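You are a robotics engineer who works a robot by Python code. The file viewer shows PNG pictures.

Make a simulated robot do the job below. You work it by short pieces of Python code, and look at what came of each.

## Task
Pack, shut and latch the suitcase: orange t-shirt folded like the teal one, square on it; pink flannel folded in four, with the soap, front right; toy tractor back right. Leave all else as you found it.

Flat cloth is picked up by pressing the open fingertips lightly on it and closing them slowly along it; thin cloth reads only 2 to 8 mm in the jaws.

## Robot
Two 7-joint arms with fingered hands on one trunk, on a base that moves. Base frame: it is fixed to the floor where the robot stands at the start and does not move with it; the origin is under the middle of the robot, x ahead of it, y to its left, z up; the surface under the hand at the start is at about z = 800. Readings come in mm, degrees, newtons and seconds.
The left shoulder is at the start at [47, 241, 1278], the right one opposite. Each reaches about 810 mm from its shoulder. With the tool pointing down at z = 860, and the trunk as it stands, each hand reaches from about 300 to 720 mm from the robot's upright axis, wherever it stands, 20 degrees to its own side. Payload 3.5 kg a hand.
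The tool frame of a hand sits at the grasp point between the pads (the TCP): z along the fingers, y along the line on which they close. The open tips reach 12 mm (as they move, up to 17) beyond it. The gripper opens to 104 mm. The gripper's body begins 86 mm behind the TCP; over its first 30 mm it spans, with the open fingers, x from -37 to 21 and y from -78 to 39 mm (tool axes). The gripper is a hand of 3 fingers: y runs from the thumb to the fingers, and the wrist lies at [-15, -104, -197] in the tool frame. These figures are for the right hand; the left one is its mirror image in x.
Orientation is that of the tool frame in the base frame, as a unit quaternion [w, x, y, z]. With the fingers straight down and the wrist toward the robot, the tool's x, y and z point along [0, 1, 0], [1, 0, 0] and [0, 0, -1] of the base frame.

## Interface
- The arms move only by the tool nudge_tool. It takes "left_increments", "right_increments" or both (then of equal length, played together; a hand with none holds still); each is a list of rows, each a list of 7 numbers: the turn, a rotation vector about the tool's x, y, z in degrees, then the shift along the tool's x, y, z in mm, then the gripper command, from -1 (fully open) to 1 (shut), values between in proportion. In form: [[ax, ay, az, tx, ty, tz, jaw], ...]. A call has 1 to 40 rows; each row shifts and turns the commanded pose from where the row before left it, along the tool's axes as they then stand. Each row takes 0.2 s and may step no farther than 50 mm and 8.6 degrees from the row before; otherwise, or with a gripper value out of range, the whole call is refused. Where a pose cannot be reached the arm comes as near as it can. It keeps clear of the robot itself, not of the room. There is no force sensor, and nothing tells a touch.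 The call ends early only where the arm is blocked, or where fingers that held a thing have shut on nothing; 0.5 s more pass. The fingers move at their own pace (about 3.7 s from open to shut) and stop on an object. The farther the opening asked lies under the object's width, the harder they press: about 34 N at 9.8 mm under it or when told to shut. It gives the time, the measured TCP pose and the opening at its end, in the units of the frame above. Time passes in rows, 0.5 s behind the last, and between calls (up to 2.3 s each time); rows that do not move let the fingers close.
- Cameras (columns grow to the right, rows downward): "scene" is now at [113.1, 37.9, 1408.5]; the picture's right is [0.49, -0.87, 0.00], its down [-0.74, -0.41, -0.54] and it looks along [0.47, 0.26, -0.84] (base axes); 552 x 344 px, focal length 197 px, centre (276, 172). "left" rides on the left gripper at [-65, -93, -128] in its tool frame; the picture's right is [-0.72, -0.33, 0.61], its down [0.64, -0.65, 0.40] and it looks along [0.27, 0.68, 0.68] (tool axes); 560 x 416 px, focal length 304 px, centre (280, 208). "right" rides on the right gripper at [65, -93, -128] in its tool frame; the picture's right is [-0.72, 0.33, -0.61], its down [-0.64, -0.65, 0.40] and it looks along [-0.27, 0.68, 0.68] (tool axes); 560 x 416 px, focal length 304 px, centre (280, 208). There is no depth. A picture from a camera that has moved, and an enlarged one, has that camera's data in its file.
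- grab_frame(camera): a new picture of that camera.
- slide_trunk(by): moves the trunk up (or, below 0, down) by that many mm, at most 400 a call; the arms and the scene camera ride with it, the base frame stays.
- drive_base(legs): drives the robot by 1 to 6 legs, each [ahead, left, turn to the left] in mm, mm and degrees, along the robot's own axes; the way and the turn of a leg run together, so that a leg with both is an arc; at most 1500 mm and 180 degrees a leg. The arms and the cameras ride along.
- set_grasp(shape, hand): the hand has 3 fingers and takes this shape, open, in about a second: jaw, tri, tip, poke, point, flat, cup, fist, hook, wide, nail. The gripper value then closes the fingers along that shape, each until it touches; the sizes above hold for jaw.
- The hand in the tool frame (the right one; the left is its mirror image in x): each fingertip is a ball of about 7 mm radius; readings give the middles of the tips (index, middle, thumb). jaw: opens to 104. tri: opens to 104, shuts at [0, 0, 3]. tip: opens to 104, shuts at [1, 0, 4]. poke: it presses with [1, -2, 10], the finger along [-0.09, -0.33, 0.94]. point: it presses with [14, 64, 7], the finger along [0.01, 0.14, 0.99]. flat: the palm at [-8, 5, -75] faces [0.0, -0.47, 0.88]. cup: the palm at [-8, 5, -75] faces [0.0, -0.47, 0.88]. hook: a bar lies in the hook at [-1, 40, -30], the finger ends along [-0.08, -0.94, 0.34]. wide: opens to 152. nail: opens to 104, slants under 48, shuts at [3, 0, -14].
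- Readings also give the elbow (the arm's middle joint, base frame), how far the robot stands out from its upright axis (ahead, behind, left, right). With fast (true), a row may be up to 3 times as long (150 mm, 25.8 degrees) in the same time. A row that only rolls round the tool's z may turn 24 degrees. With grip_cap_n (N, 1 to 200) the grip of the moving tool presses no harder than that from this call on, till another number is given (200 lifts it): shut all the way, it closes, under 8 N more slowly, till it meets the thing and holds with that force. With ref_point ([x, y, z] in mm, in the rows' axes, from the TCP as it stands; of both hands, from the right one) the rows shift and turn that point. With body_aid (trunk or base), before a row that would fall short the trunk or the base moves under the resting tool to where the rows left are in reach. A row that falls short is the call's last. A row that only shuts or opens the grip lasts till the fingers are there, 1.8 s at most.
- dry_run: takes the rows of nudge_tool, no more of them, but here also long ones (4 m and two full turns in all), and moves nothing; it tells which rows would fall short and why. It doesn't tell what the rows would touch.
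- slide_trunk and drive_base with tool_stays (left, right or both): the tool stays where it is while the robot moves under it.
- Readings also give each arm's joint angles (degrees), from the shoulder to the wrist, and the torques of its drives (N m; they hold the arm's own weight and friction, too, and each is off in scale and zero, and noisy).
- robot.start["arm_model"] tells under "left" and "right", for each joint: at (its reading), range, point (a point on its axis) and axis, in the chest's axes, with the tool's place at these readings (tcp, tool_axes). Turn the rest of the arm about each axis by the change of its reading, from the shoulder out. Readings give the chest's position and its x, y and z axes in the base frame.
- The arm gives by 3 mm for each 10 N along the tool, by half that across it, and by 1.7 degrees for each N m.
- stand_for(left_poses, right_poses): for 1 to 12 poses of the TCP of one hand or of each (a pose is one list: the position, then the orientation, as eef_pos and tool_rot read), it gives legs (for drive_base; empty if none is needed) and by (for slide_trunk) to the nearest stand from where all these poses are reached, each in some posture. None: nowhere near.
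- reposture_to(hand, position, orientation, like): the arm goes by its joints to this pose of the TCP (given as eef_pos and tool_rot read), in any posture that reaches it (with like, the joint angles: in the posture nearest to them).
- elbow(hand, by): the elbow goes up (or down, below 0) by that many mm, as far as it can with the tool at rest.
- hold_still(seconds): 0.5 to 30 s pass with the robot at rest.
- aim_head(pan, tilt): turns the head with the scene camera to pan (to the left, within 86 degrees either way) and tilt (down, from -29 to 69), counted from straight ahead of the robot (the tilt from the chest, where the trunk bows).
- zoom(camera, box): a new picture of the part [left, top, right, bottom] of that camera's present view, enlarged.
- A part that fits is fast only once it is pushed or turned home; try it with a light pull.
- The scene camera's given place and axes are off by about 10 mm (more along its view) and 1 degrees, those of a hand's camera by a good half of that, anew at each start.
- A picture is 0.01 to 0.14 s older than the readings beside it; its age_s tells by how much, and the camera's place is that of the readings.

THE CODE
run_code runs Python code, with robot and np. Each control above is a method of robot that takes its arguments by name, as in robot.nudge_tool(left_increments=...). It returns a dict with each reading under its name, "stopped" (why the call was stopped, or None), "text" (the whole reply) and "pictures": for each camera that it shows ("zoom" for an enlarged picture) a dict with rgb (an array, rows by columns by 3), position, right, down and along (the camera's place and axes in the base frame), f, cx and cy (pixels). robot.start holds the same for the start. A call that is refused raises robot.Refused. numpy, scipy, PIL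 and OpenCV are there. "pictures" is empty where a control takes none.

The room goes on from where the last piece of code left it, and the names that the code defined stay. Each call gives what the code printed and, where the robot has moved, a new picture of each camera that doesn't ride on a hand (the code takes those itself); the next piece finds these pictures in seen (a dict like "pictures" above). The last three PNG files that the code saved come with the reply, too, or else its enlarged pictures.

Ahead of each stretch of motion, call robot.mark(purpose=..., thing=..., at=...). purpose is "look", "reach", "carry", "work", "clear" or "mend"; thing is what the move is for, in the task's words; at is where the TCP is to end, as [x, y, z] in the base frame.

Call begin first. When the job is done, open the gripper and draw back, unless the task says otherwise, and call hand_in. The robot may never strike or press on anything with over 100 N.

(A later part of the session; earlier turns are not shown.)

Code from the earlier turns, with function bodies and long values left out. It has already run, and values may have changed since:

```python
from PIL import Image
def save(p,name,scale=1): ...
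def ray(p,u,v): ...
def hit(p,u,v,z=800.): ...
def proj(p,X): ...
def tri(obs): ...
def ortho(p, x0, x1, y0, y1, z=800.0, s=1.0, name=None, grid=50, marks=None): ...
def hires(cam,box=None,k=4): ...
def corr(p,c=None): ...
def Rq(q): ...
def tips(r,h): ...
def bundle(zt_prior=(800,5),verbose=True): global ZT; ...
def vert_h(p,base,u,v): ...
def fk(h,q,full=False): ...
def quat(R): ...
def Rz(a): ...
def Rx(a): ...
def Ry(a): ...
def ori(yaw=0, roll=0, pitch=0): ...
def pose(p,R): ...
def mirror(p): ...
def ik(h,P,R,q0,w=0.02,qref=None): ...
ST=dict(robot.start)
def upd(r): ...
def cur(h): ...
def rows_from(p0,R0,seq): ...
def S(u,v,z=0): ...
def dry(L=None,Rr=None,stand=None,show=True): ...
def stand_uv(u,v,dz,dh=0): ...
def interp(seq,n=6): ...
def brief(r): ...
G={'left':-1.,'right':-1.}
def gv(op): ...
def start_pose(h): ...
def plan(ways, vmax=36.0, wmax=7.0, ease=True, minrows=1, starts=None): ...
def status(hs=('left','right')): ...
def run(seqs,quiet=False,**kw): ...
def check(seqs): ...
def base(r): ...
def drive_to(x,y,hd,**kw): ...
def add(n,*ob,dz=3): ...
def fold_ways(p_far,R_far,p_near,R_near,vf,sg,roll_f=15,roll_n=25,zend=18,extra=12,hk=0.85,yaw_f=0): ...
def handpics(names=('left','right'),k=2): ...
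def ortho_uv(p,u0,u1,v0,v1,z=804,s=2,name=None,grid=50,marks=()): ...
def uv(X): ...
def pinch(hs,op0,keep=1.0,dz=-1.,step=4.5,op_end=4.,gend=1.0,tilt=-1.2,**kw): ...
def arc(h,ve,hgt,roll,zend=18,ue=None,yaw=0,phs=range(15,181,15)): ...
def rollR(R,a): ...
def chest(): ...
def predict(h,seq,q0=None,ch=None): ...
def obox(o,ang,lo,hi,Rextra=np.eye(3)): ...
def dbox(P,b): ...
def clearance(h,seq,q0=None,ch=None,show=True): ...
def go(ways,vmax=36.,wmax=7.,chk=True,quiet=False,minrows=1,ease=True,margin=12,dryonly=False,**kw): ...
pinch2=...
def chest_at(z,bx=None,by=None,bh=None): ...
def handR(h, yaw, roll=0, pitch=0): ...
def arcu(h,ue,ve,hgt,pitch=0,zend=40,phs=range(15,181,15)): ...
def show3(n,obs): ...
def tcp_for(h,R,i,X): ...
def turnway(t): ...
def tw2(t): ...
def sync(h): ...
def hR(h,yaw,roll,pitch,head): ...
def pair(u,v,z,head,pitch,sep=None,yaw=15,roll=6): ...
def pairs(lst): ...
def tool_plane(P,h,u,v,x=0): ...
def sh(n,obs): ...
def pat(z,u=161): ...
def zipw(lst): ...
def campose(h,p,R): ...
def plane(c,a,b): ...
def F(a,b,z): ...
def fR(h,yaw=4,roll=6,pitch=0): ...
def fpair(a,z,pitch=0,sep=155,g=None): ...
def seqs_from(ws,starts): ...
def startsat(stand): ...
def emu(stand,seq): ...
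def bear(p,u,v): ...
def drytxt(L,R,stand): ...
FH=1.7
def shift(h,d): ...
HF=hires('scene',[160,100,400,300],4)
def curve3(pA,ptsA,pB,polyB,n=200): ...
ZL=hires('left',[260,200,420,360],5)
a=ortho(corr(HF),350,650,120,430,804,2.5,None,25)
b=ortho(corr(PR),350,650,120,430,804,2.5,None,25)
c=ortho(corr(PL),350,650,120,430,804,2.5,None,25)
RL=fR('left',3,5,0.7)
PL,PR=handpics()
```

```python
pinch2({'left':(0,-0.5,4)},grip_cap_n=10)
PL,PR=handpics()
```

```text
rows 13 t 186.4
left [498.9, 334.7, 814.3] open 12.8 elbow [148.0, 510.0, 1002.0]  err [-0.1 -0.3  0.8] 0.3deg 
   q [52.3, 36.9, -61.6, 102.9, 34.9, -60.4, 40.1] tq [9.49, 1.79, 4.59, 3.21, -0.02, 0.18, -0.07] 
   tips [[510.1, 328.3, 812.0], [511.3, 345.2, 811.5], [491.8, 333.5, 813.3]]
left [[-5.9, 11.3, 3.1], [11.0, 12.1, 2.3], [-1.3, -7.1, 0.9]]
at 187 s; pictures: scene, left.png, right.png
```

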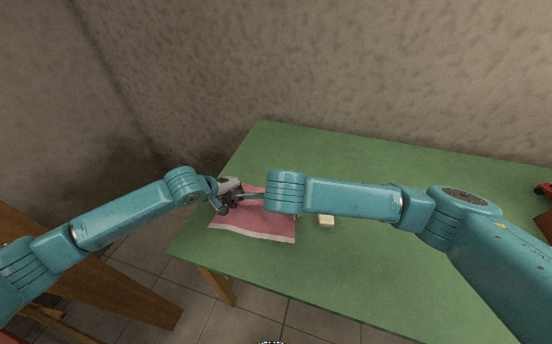

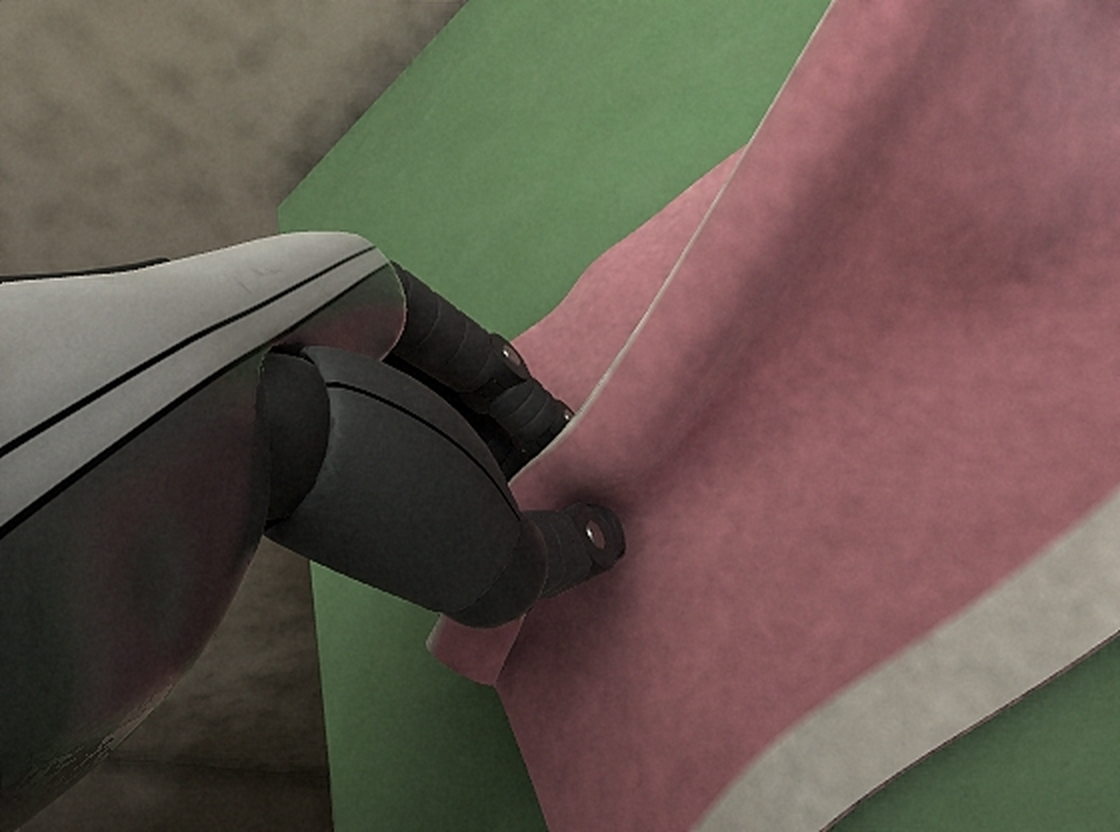

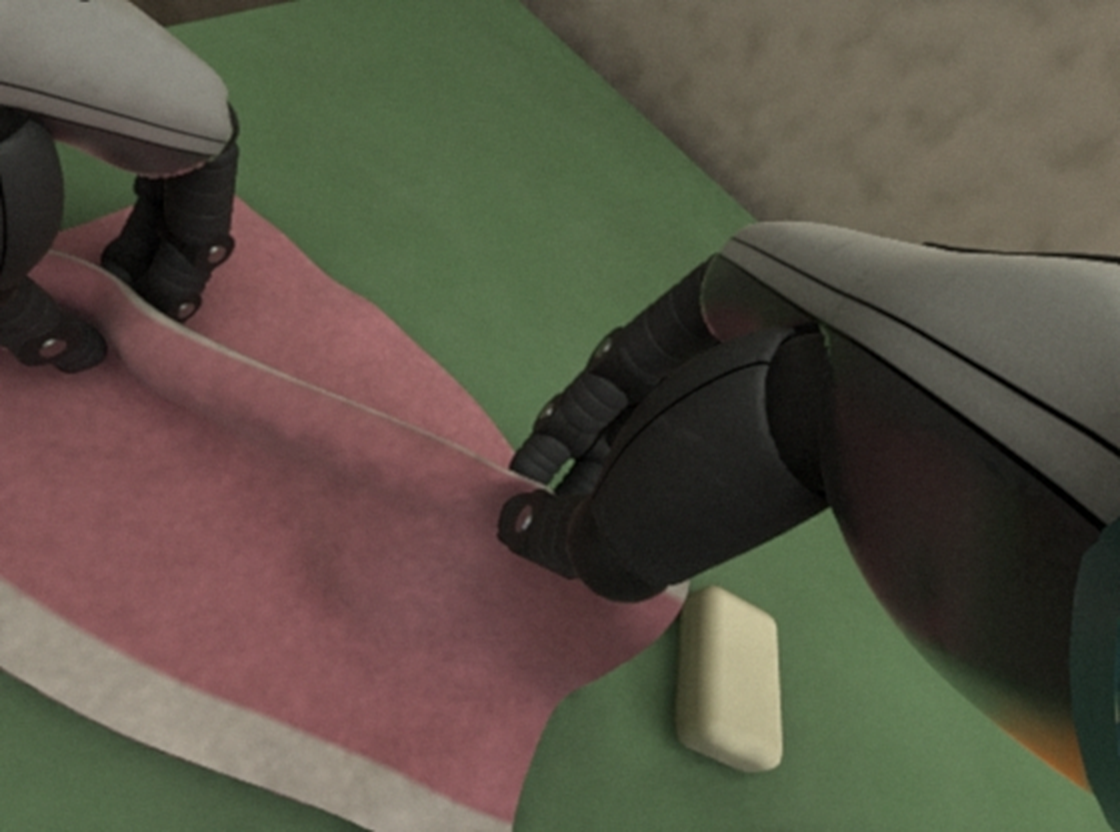

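```python
robot.mark(purpose='work',thing='pink flannel',at=[503,260,945])
pl,Rl=start_pose('left');pr,Rr=start_pose('right');print(pl,pr)
go({'left':[(np.array([499,336,840.]),Rl,None),(np.array([500,338,890.]),Rl,None),(np.array([500,335,931.]),Rl,None)],
    'right':[(np.array([505,194,887.]),Rr,None),(np.array([505,190,912.]),Rr,None),(np.array([504,185,948.]),Rr,None)]},vmax=13,grip_cap_n=12)
PL,PR=handpics()
HF=hires('scene',[160,100,400,300],4);save(HF,'a.png',1)
```

```text
[499.  335.  813.5] [504.9 194.  884.8]
dry: every row is in reach
left clear {'upper': (51, 'post', 9), 'fore': (57, 'post', 9), 'wrist': (102, 'table', 0), 'cam': (118, 'table', 0)} end q [ 64.  38. -56. 112.  46. -75.  41.] elbow [ 172.  527. 1046.] ikerr 0.0
right clear {'upper': (183, 'table', 0), 'fore': (189, 'table', 0), 'wrist': (167, 'table', 0), 'cam': (185, 'table', 0)} end q [  77.   17.  -76.  115.   33. -107.   97.] elbow [ 475. -122. 1074.] ikerr 0.0
rows 11 t 189.2
left [499.8, 335.4, 930.2] open 10.0 elbow [172.0, 528.0, 1048.0]  err [-0.2  0.4 -0.8] 0.3deg 
   q [64.0, 38.6, -56.9, 111.6, 46.5, -75.2, 41.4] tq [11.97, 0.79, 5.96, 2.96, -0.13, 0.4, -0.04] 
   tips [[511.4, 327.9, 927.1], [510.2, 345.9, 926.9], [492.7, 334.2, 929.2]]
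right [504.2, 184.9, 947.7] open 10.5 elbow [474.0, -122.0, 1071.0]  err [ 0.2 -0.1 -0.3] 0.0deg 
   q [76.1, 17.3, -74.7, 114.8, 32.3, -107.9, 96.4] tq [17.8, -0.95, 7.17, 1.15, -0.48, -0.08, 0.08] 
   tips [[513.5, 191.8, 946.6], [513.9, 174.5, 945.0], [498.3, 185.3, 946.4]]
at 191 s; pictures: scene, left.png, right.png, a.png
```

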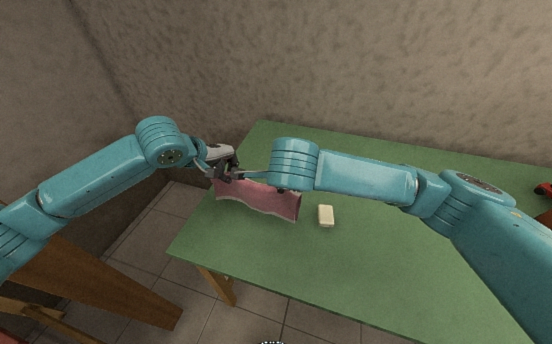

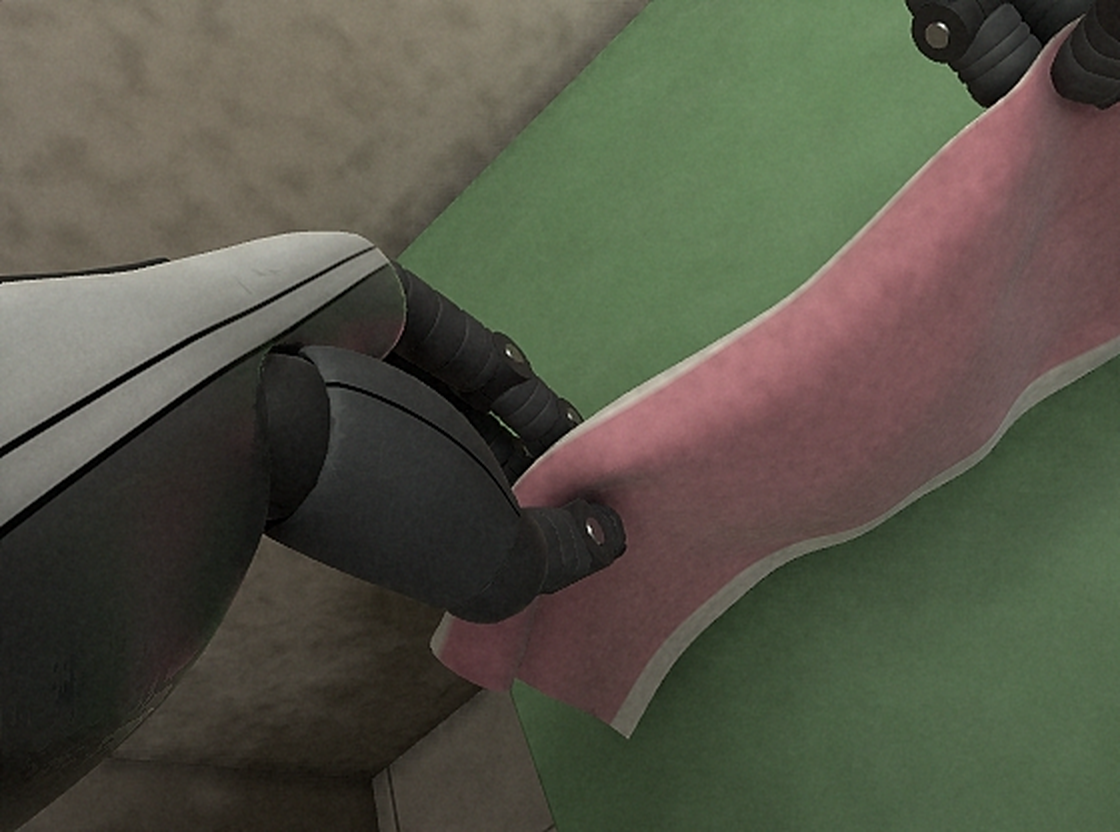

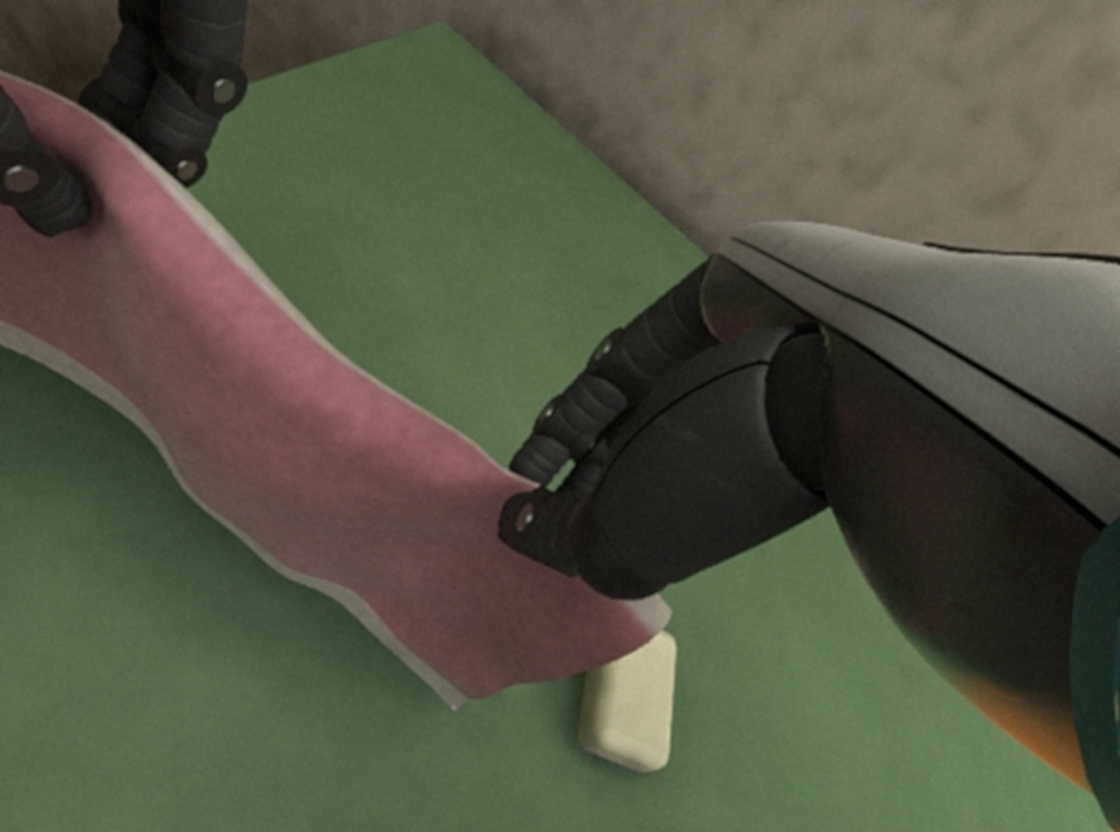

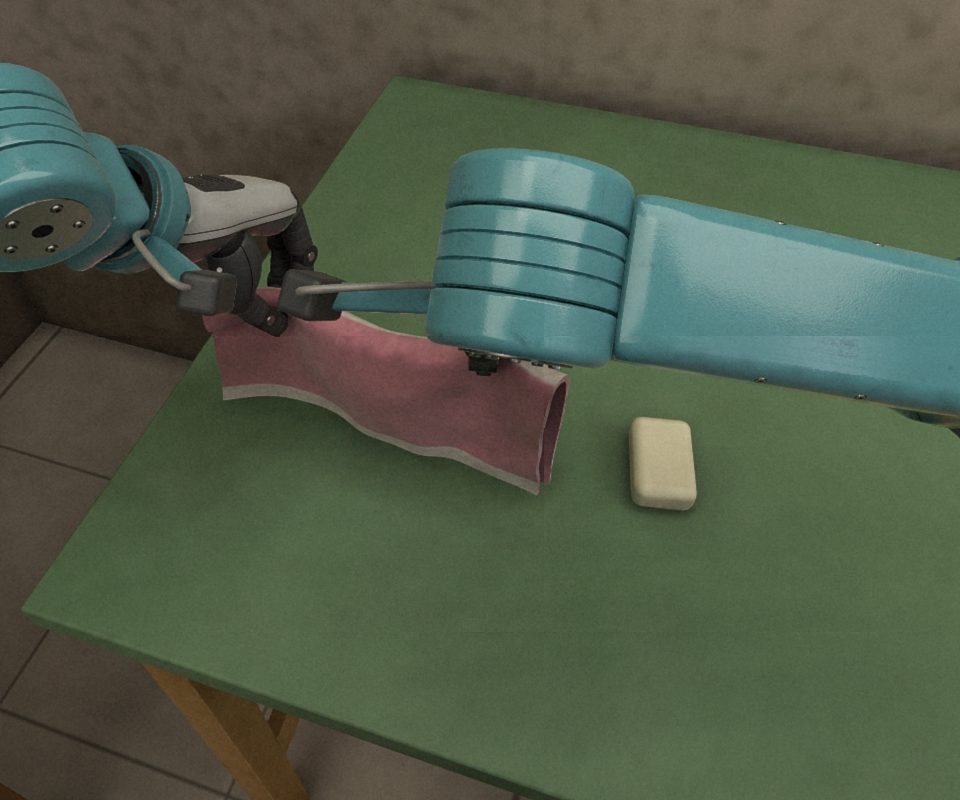

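```python
sh('bottom left',[(PL,628/2,738/2),(HF,223,400)]);sh('bottom right',[(PR,456/2,710/2),(HF,538,494)]);sh('crest left',[(PL,432/2,650/2),(HF,204,315)]);sh('crest right',[(PR,668/2,615/2),(HF,566,378)])
pl,Rl=start_pose('left');pr,Rr=start_pose('right')
def pit(R,a): return Rz(FH)@Ry(-a)@Rz(-FH)@R
WR=[(521,929,0),(555,905,-2),(590,872,-5),(615,846,-7),(641,822,-9)]
WL=[(517,912,0),(549,890,-2),(580,861,-5),(601,840,-7),(620,822,-9)]
ways={'left':[(np.array([x,335+(x-500)*0.03,z]),pit(Rl,a),None) for x,z,a in WL],'right':[(np.array([x,184+(x-504)*0.03,z]),pit(Rr,a),None) for x,z,a in WR]}
go(ways,vmax=17,dryonly=True)
```

```text
bottom left [481.9 395.  828.1] uv [103.7 618.9] [[0.2, -0.3], [-0.3, 0.0]]
bottom right [492.9 139.5 822.1] uv [100.  363.1] [[0.2, -0.1], [-0.2, 0.2]]
crest left [ 403.   297.4 1051. ] uv [ 19.3 526. ] [[29.2, 150.3], [6.0, -6.9]]
crest right [504.2 134.3 947.1] uv [110.9 357.3] [[0.2, -0.3], [-0.1, 0.3]]
dry: every row is in reach
left clear {'upper': (53, 'post', 0), 'fore': (59, 'post', 0), 'wrist': (111, 'table', 12), 'cam': (135, 'table', 12)} end q [ 70.  13. -62.  55.  52. -60.  17.] elbow [ 267.  426. 1045.] ikerr 0.0
right clear {'upper': (185, 'table', 12), 'fore': (171, 'table', 12), 'wrist': (110, 'table', 12), 'cam': (136, 'table', 12)} end q [ 71.  16. -75.  73.  36. -73.  75.] elbow [ 464. -117. 1048.] ikerr 0.0
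at 191 s; pictures: scene
```

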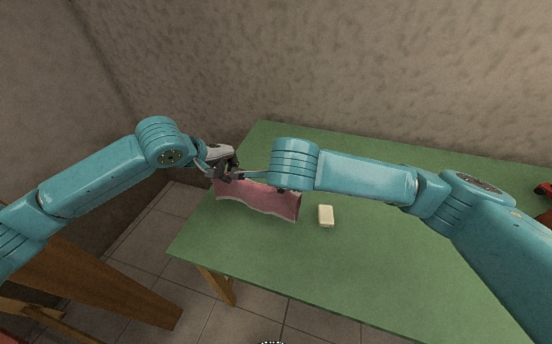

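```python
robot.mark(purpose='work',thing='pink flannel',at=[630,263,822])
go(ways,vmax=17,grip_cap_n=12)
PL,PR=handpics()
HF=hires('scene',[160,100,400,300],4);save(HF,'a.png',1)
```

```text
dry: every row is in reach
left clear {'upper': (53, 'post', 0), 'fore': (59, 'post', 0), 'wrist': (111, 'table', 12), 'cam': (135, 'table', 12)} end q [ 70.  13. -62.  55.  52. -60.  17.] elbow [ 267.  426. 1045.] ikerr 0.0
right clear {'upper': (185, 'table', 12), 'fore': (171, 'table', 12), 'wrist': (110, 'table', 12), 'cam': (136, 'table', 12)} end q [ 71.  16. -75.  73.  36. -73.  75.] elbow [ 464. -117. 1048.] ikerr 0.0
rows 13 t 193.8
left [619.6, 338.6, 822.2] open 10.0 elbow [266.0, 425.0, 1044.0]  err [-0.4  0.   0.2] 0.2deg 
   q [69.6, 12.5, -61.1, 55.6, 51.2, -60.3, 17.3] tq [14.28, -0.22, 4.2, 3.86, 0.04, 0.42, -0.02] 
   tips [[630.6, 331.0, 817.4], [629.4, 349.1, 817.3], [612.4, 337.4, 822.3]]
right [640.9, 188.3, 821.5] open 10.5 elbow [464.0, -118.0, 1048.0]  err [-0.1  0.2 -0.5] 0.2deg 
   q [71.5, 15.9, -75.5, 72.9, 36.3, -72.8, 75.9] tq [19.78, 0.14, 6.32, 1.53, -0.45, 0.13, 0.05] 
   tips [[649.9, 195.2, 818.9], [650.1, 177.9, 817.3], [634.8, 188.7, 821.1]]
at 194 s; pictures: scene, left.png, right.png, a.png
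```

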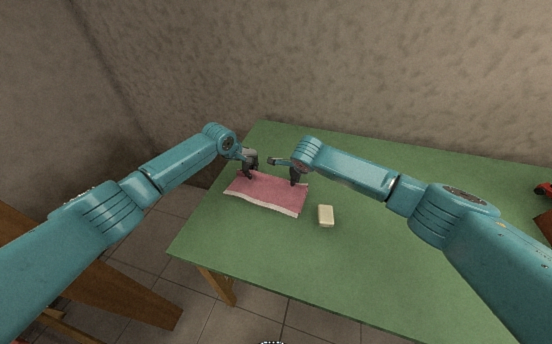

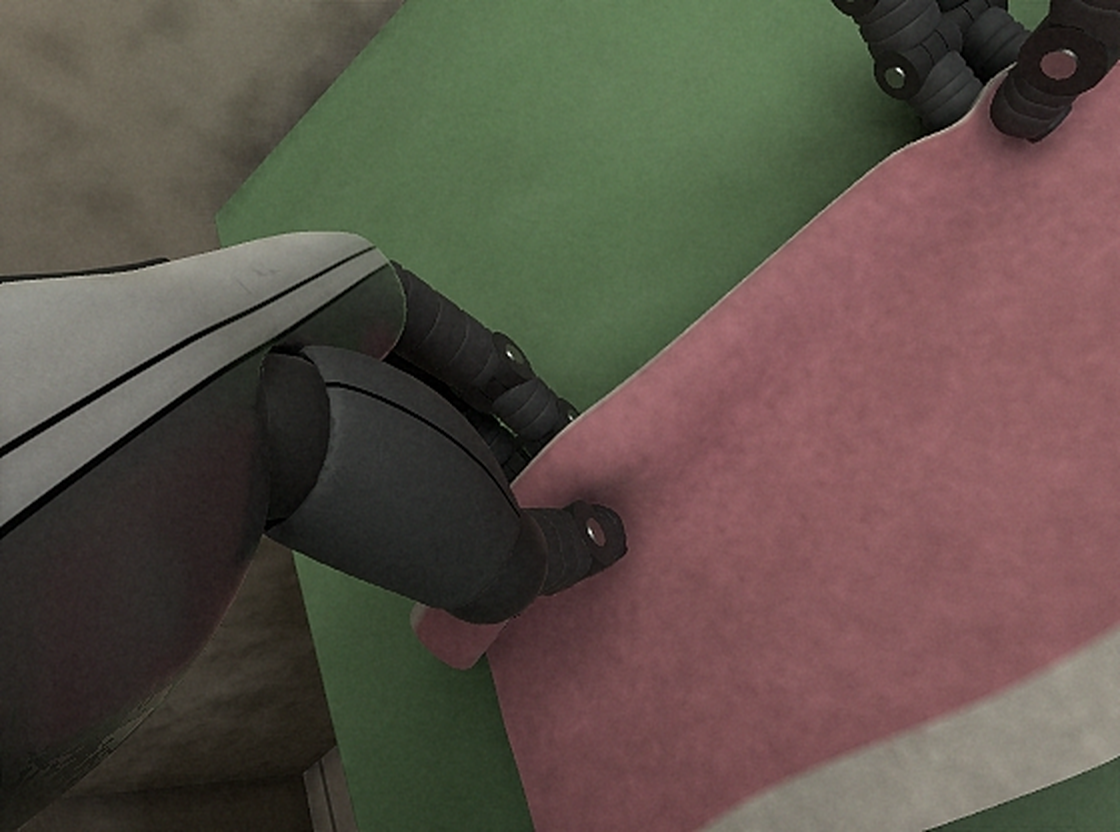

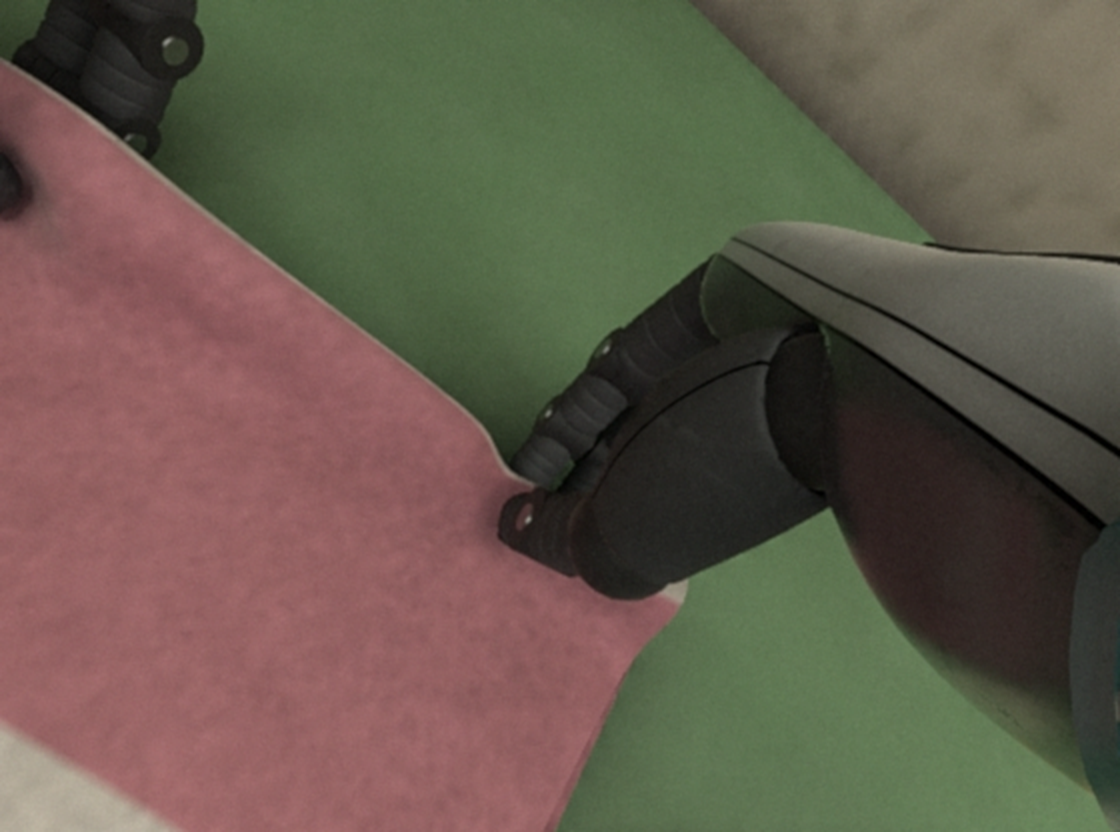

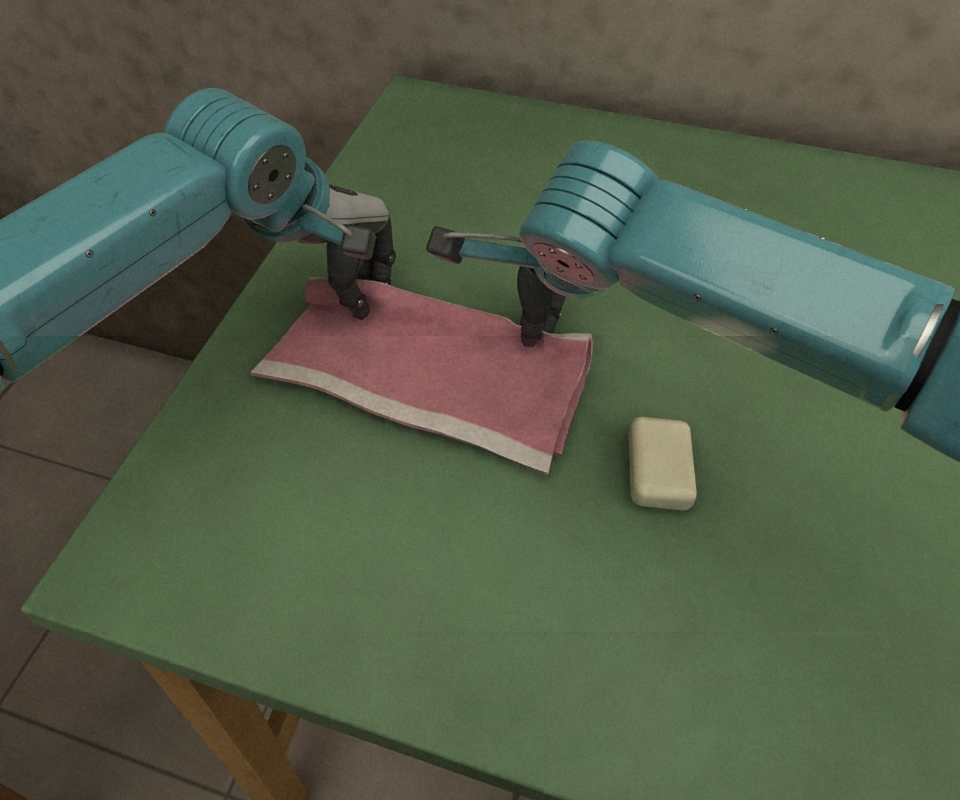

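```python
robot.mark(purpose='clear',thing='pink flannel',at=[630,263,900])
seqs={}
for h in('left','right'):
    p,R=start_pose(h);d=Rz(FH)@np.array([1.,0,0])
    seqs[h]=[(p+d*k,R,gv(o)) for k,o in((2,18),(6,26),(10,33),(14,40),(18,46),(20,50))]
    q=seqs[h][-1][0]
    for k,z in((0,8),(-2,24),(-7,44),(-14,62),(-20,72)): seqs[h].append((q+d*k+[0,0,z],R,gv(50)))
check(seqs);run(seqs)
PL,PR=handpics()
HF=hires('scene',[200,130,360,250],6);save(HF,'a.png',1)
```

```text
dry: every row is in reach
rows 11 t 196.6
left [620.1, 339.1, 893.7] open 48.8 elbow [271.0, 442.0, 1074.0]  err [ 0.1  0.5 -0.3] 0.2deg 
   q [75.5, 15.2, -60.7, 62.6, 54.3, -68.7, 20.7] tq [15.46, -0.93, 4.8, 3.04, 0.14, 0.41, -0.1] 
   tips [[650.8, 332.1, 886.4], [651.7, 349.1, 884.7], [586.9, 339.6, 895.2]]
right [641.6, 187.9, 893.8] open 47.8 elbow [478.0, -122.0, 1082.0]  err [ 0.6 -0.2 -0.2] 0.3deg 
   q [78.0, 17.5, -73.0, 78.5, 42.1, -81.2, 74.8] tq [21.6, -0.74, 6.69, 0.75, -0.3, 0.21, -0.03] 
   tips [[672.2, 197.6, 886.2], [673.6, 180.8, 884.9], [608.3, 185.1, 894.9]]
at 197 s; pictures: scene, left.png, right.png, a.png
```

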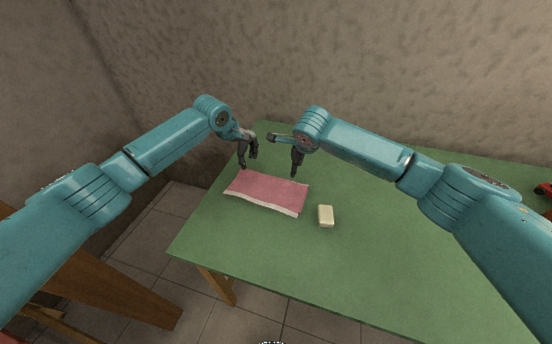

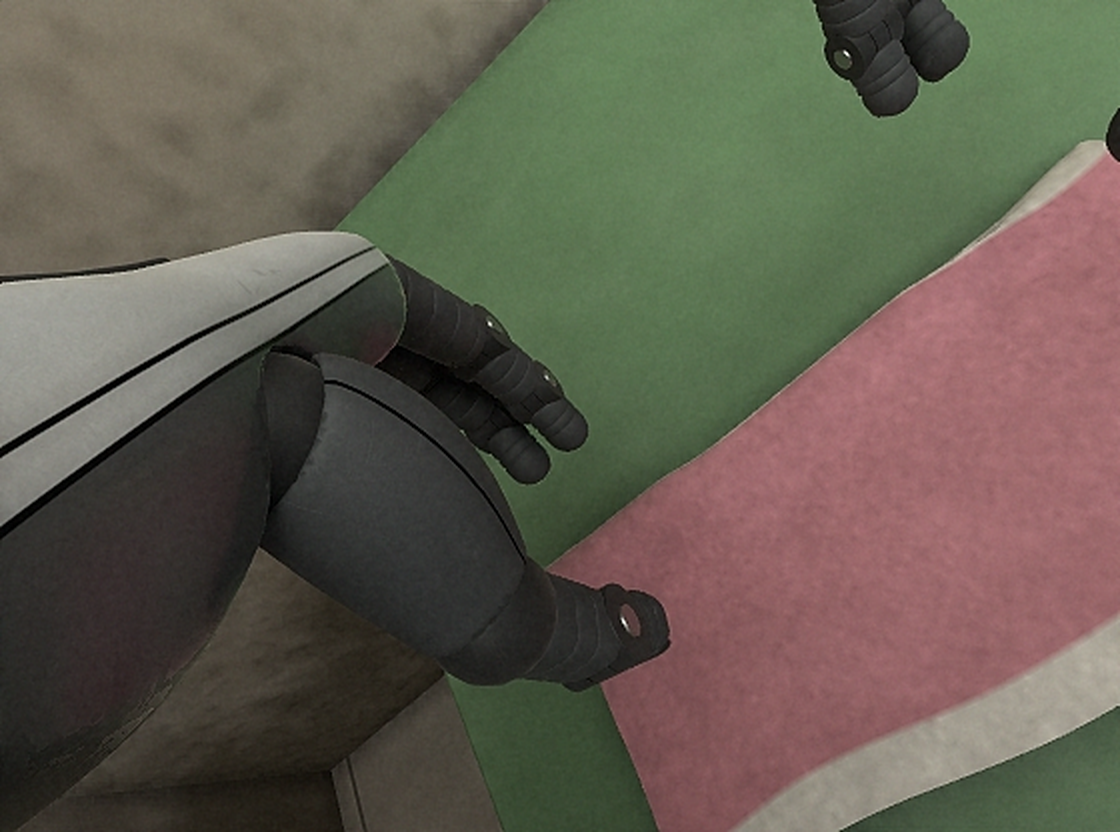

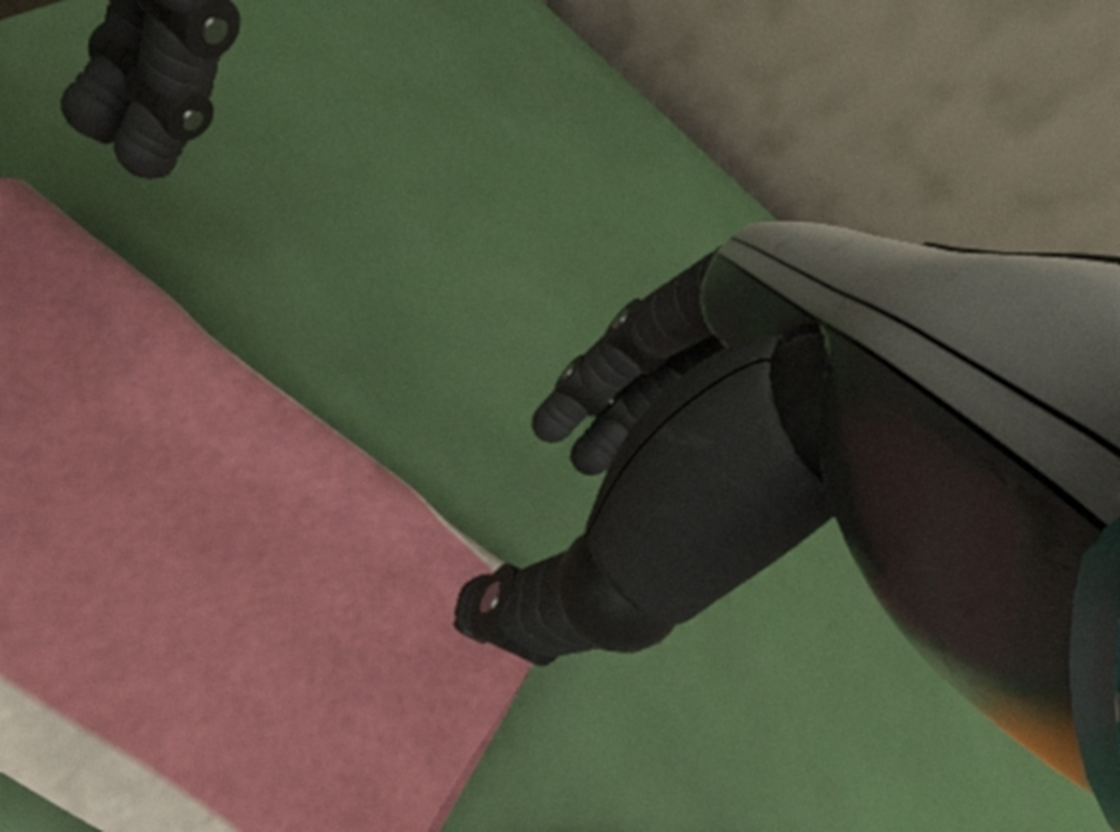

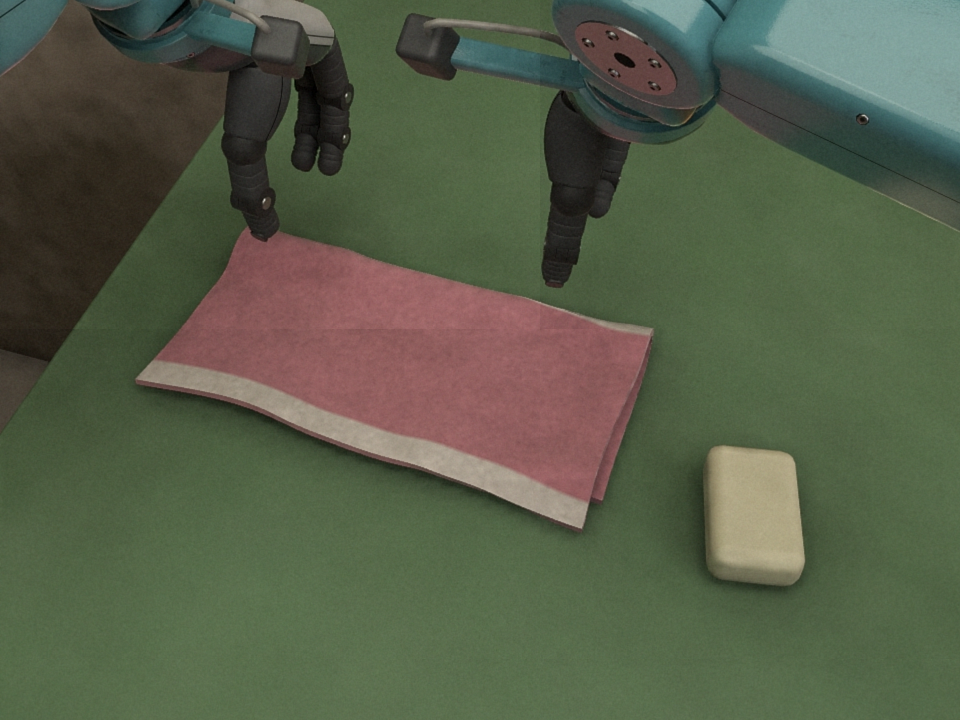

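```python
a=ortho(corr(HF),480,690,0,430,806,2.8,'a.png',25)
for n,q,z in(('top fl',(135,381),806),('top fr',(583,529),806),('low fr',(603,502),803),('fold r',(654,329),810),('fold l',(243,231),812)): print(n,hit(corr(HF),*q,z).round(1))
sh('fold r',[(PL,1085/2,141/2),(HF,653,328)])
sh('fold l',[(PR,12/2,179/2),(HF,246,230)])
Z=robot.zoom(camera='scene',box=[282,180,322,225])['pictures']['zoom'];save(Z,'b.png',2)
```

```text
top fl [525.9 401.6 806. ]
top fr [522.9 138.4 806. ]
low fr [543.8 133.3 803. ]
fold r [663.3 135.8 810. ]
fold l [649.8 397.1 812. ]
fold r [660.4 136.4 813.1] uv [267.  350.4] [[-0.2, -0.7], [-0.5, 0.7]]
fold l [654.4 397.7 808.1] uv [276.  611.6] [[-0.2, -0.4], [0.2, 0.3]]
at 197 s; pictures: a.png, b.png
```

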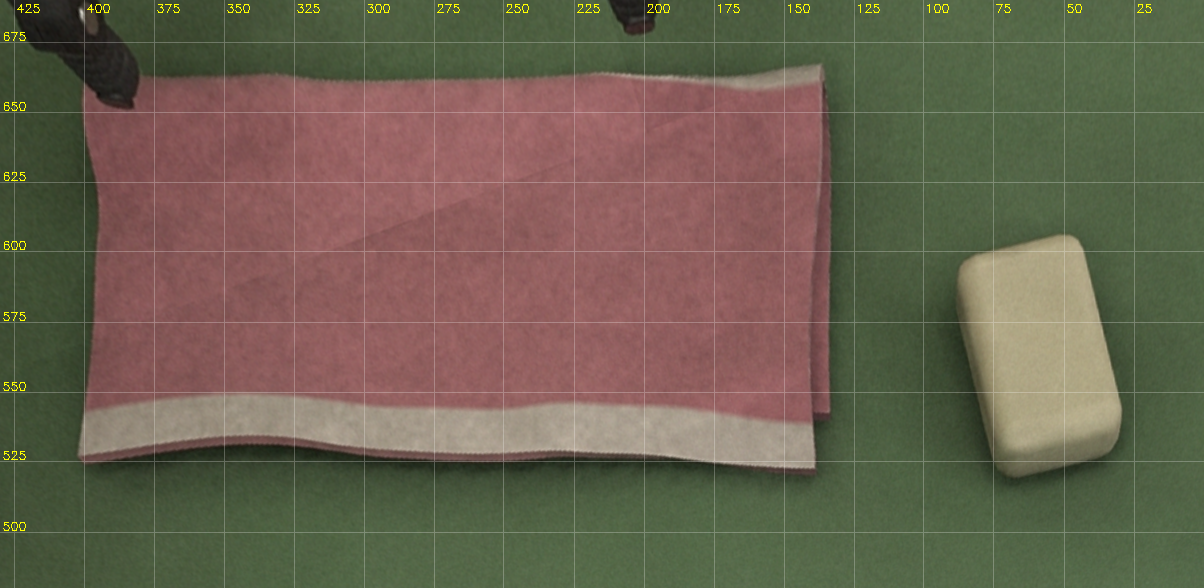

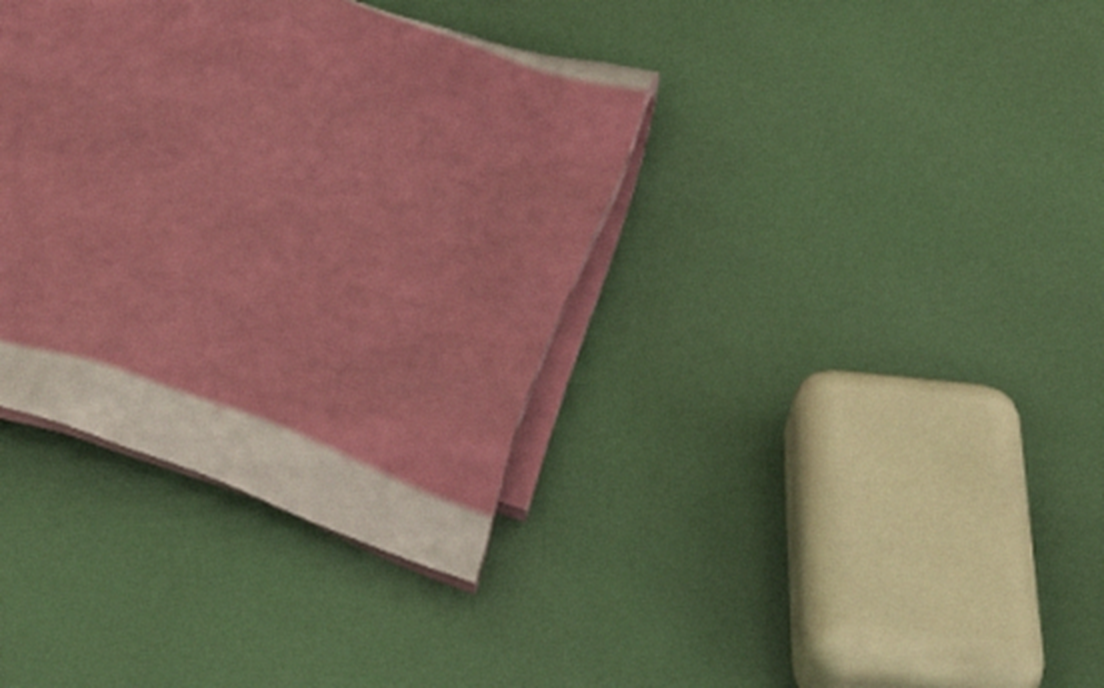

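```python
robot.mark(purpose='reach',thing='pink flannel',at=[594,263,816])
FH=0.5
R2=fR('right',90,1,0)
Ra=fR('right',55,4,-3)
wl=[(np.array([618,385,918.]),fR('left',8,6,-3),gv(60)),(np.array([612,410,930.]),fR('left',14,6,0),gv(70)),(np.array([612,412,931.]),fR('left',15,6,0),gv(70))]
wr=[(np.array([612,232,885.]),Ra,gv(64)),(np.array([595,262,848.]),R2,gv(70)),(np.array([595,263,815.6]),R2,gv(70))]
ways={'left':wl,'right':wr}
sq=plan(ways,vmax=14,wmax=7.5);print(len(sq['left']))
go(ways,vmax=14,wmax=7.5,grip_cap_n=12)
print(ST['right_fingertips'])
PL,PR=handpics()
```

```text
16
dry: every row is in reach
left clear {'upper': (93, 'post', 13), 'fore': (99, 'post', 13), 'wrist': (185, 'table', 0), 'cam': (209, 'table', 0)} end q [ 76.  25. -54.  63.  69. -66.  -6.] elbow [ 244.  485. 1083.] ikerr 0.0
right clear {'upper': (190, 'table', 15), 'fore': (156, 'table', 15), 'wrist': (101, 'table', 15), 'cam': (114, 'table', 15)} end q [ 72.   6. -70.  49.  83. -54. -39.] elbow [ 454.  -67. 1053.] ikerr 0.0
rows 16 t 200.4
left [611.5, 411.8, 930.9] open 69.5 elbow [243.0, 485.0, 1081.0]  err [-0.5 -0.2 -0.1] 0.5deg 
   q [75.3, 24.6, -52.9, 62.7, 68.1, -65.9, -5.6] tq [14.73, 0.63, 4.78, 3.38, 0.28, 0.47, -0.04] 
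   tips [[650.6, 394.9, 928.2], [654.8, 411.9, 926.3], [570.4, 422.2, 927.6]]
right [595.1, 263.5, 817.3] open 70.5 elbow [454.0, -67.0, 1053.0]  err [0.1 0.5 1.7] 0.4deg 
   q [72.5, 6.1, -70.1, 48.9, 83.1, -54.3, -39.0] tq [18.6, -0.49, 3.95, 1.53, 0.04, 0.17, 0.0] 
   tips [[588.3, 305.8, 813.7], [605.6, 304.1, 813.5], [594.8, 220.0, 813.6]]
[[6.4, 42.3, 4.0], [-10.9, 40.5, 3.9], [0.6, -43.5, 3.4]]
at 200 s; pictures: scene, left.png, right.png
```

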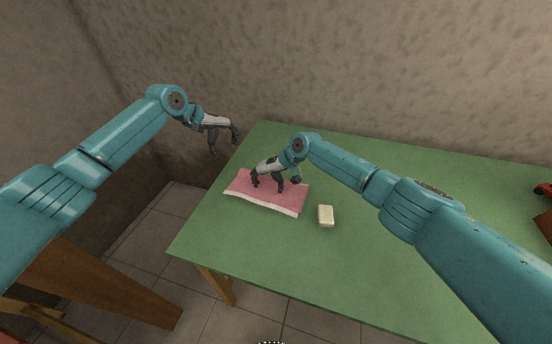

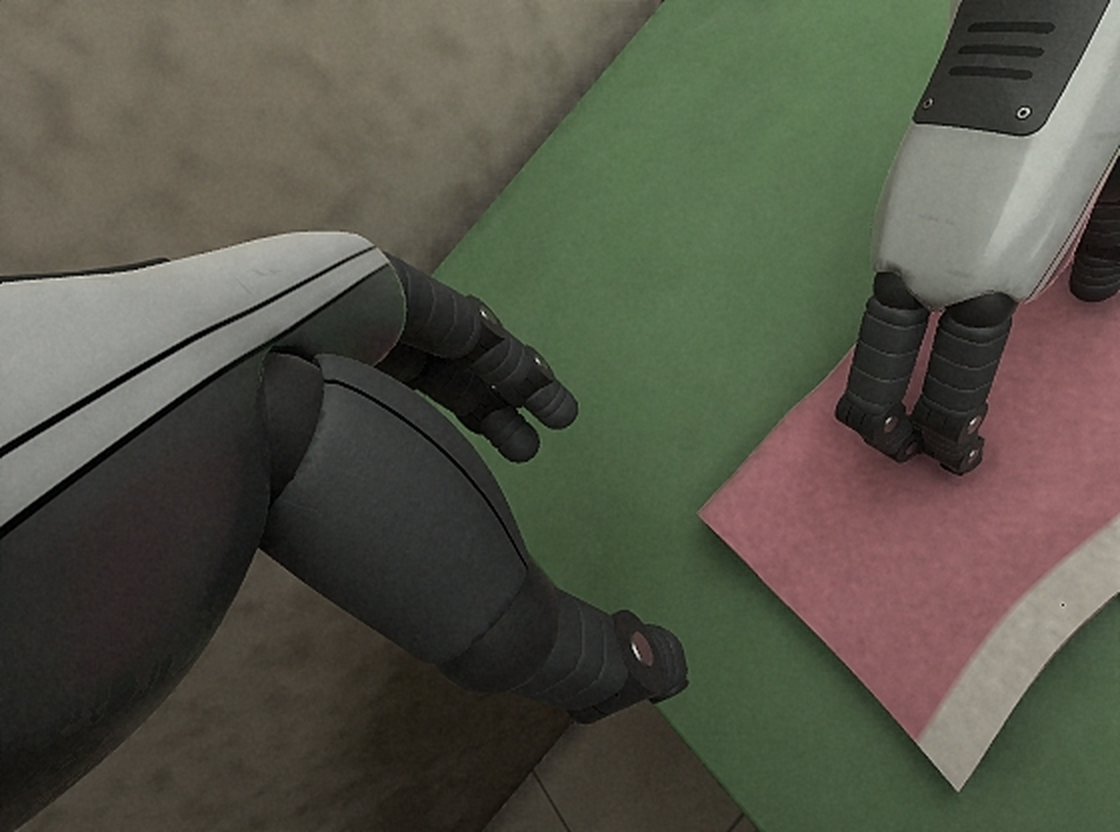

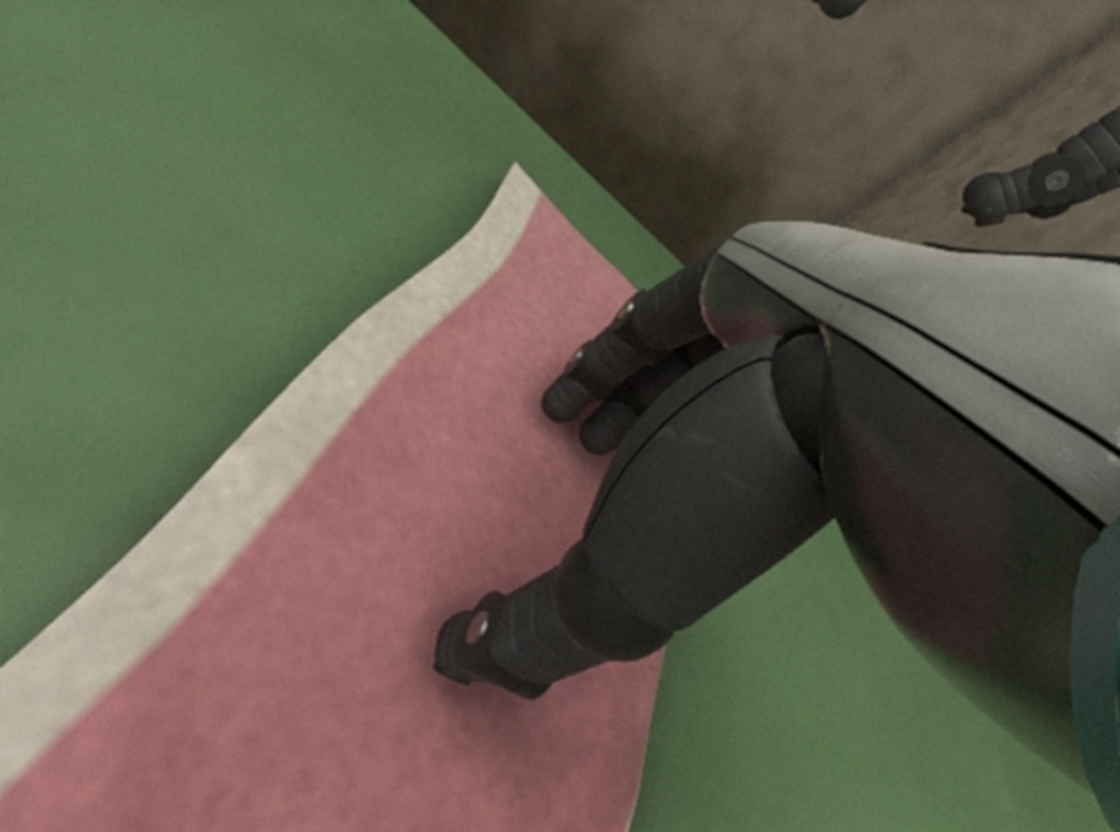

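```python
robot.mark(purpose='work',thing='pink flannel',at=[595,263,816])
pinch2({'right':(0,-0.2,8)},step=5,tilt=-0.6,grip_cap_n=12)
PL,PR=handpics()
HF=hires('scene',[200,130,360,250],6);save(HF,'a.png',1)
```

```text
rows 17 t 204.9
right [595.0, 263.9, 817.0] open 20.2 elbow [454.0, -69.0, 1052.0]  err [0.  0.9 1.6] 0.4deg 
   q [72.1, 6.3, -69.8, 49.1, 83.5, -54.0, -39.5] tq [18.98, -0.42, 3.83, 0.93, -0.04, -0.02, -0.04] 
   tips [[587.9, 279.1, 814.7], [606.1, 279.4, 814.0], [594.0, 253.6, 815.9]]
right [[6.9, 15.2, 2.7], [-11.3, 15.4, 3.0], [1.1, -10.3, 1.0]]
at 205 s; pictures: scene, left.png, right.png, a.png
```

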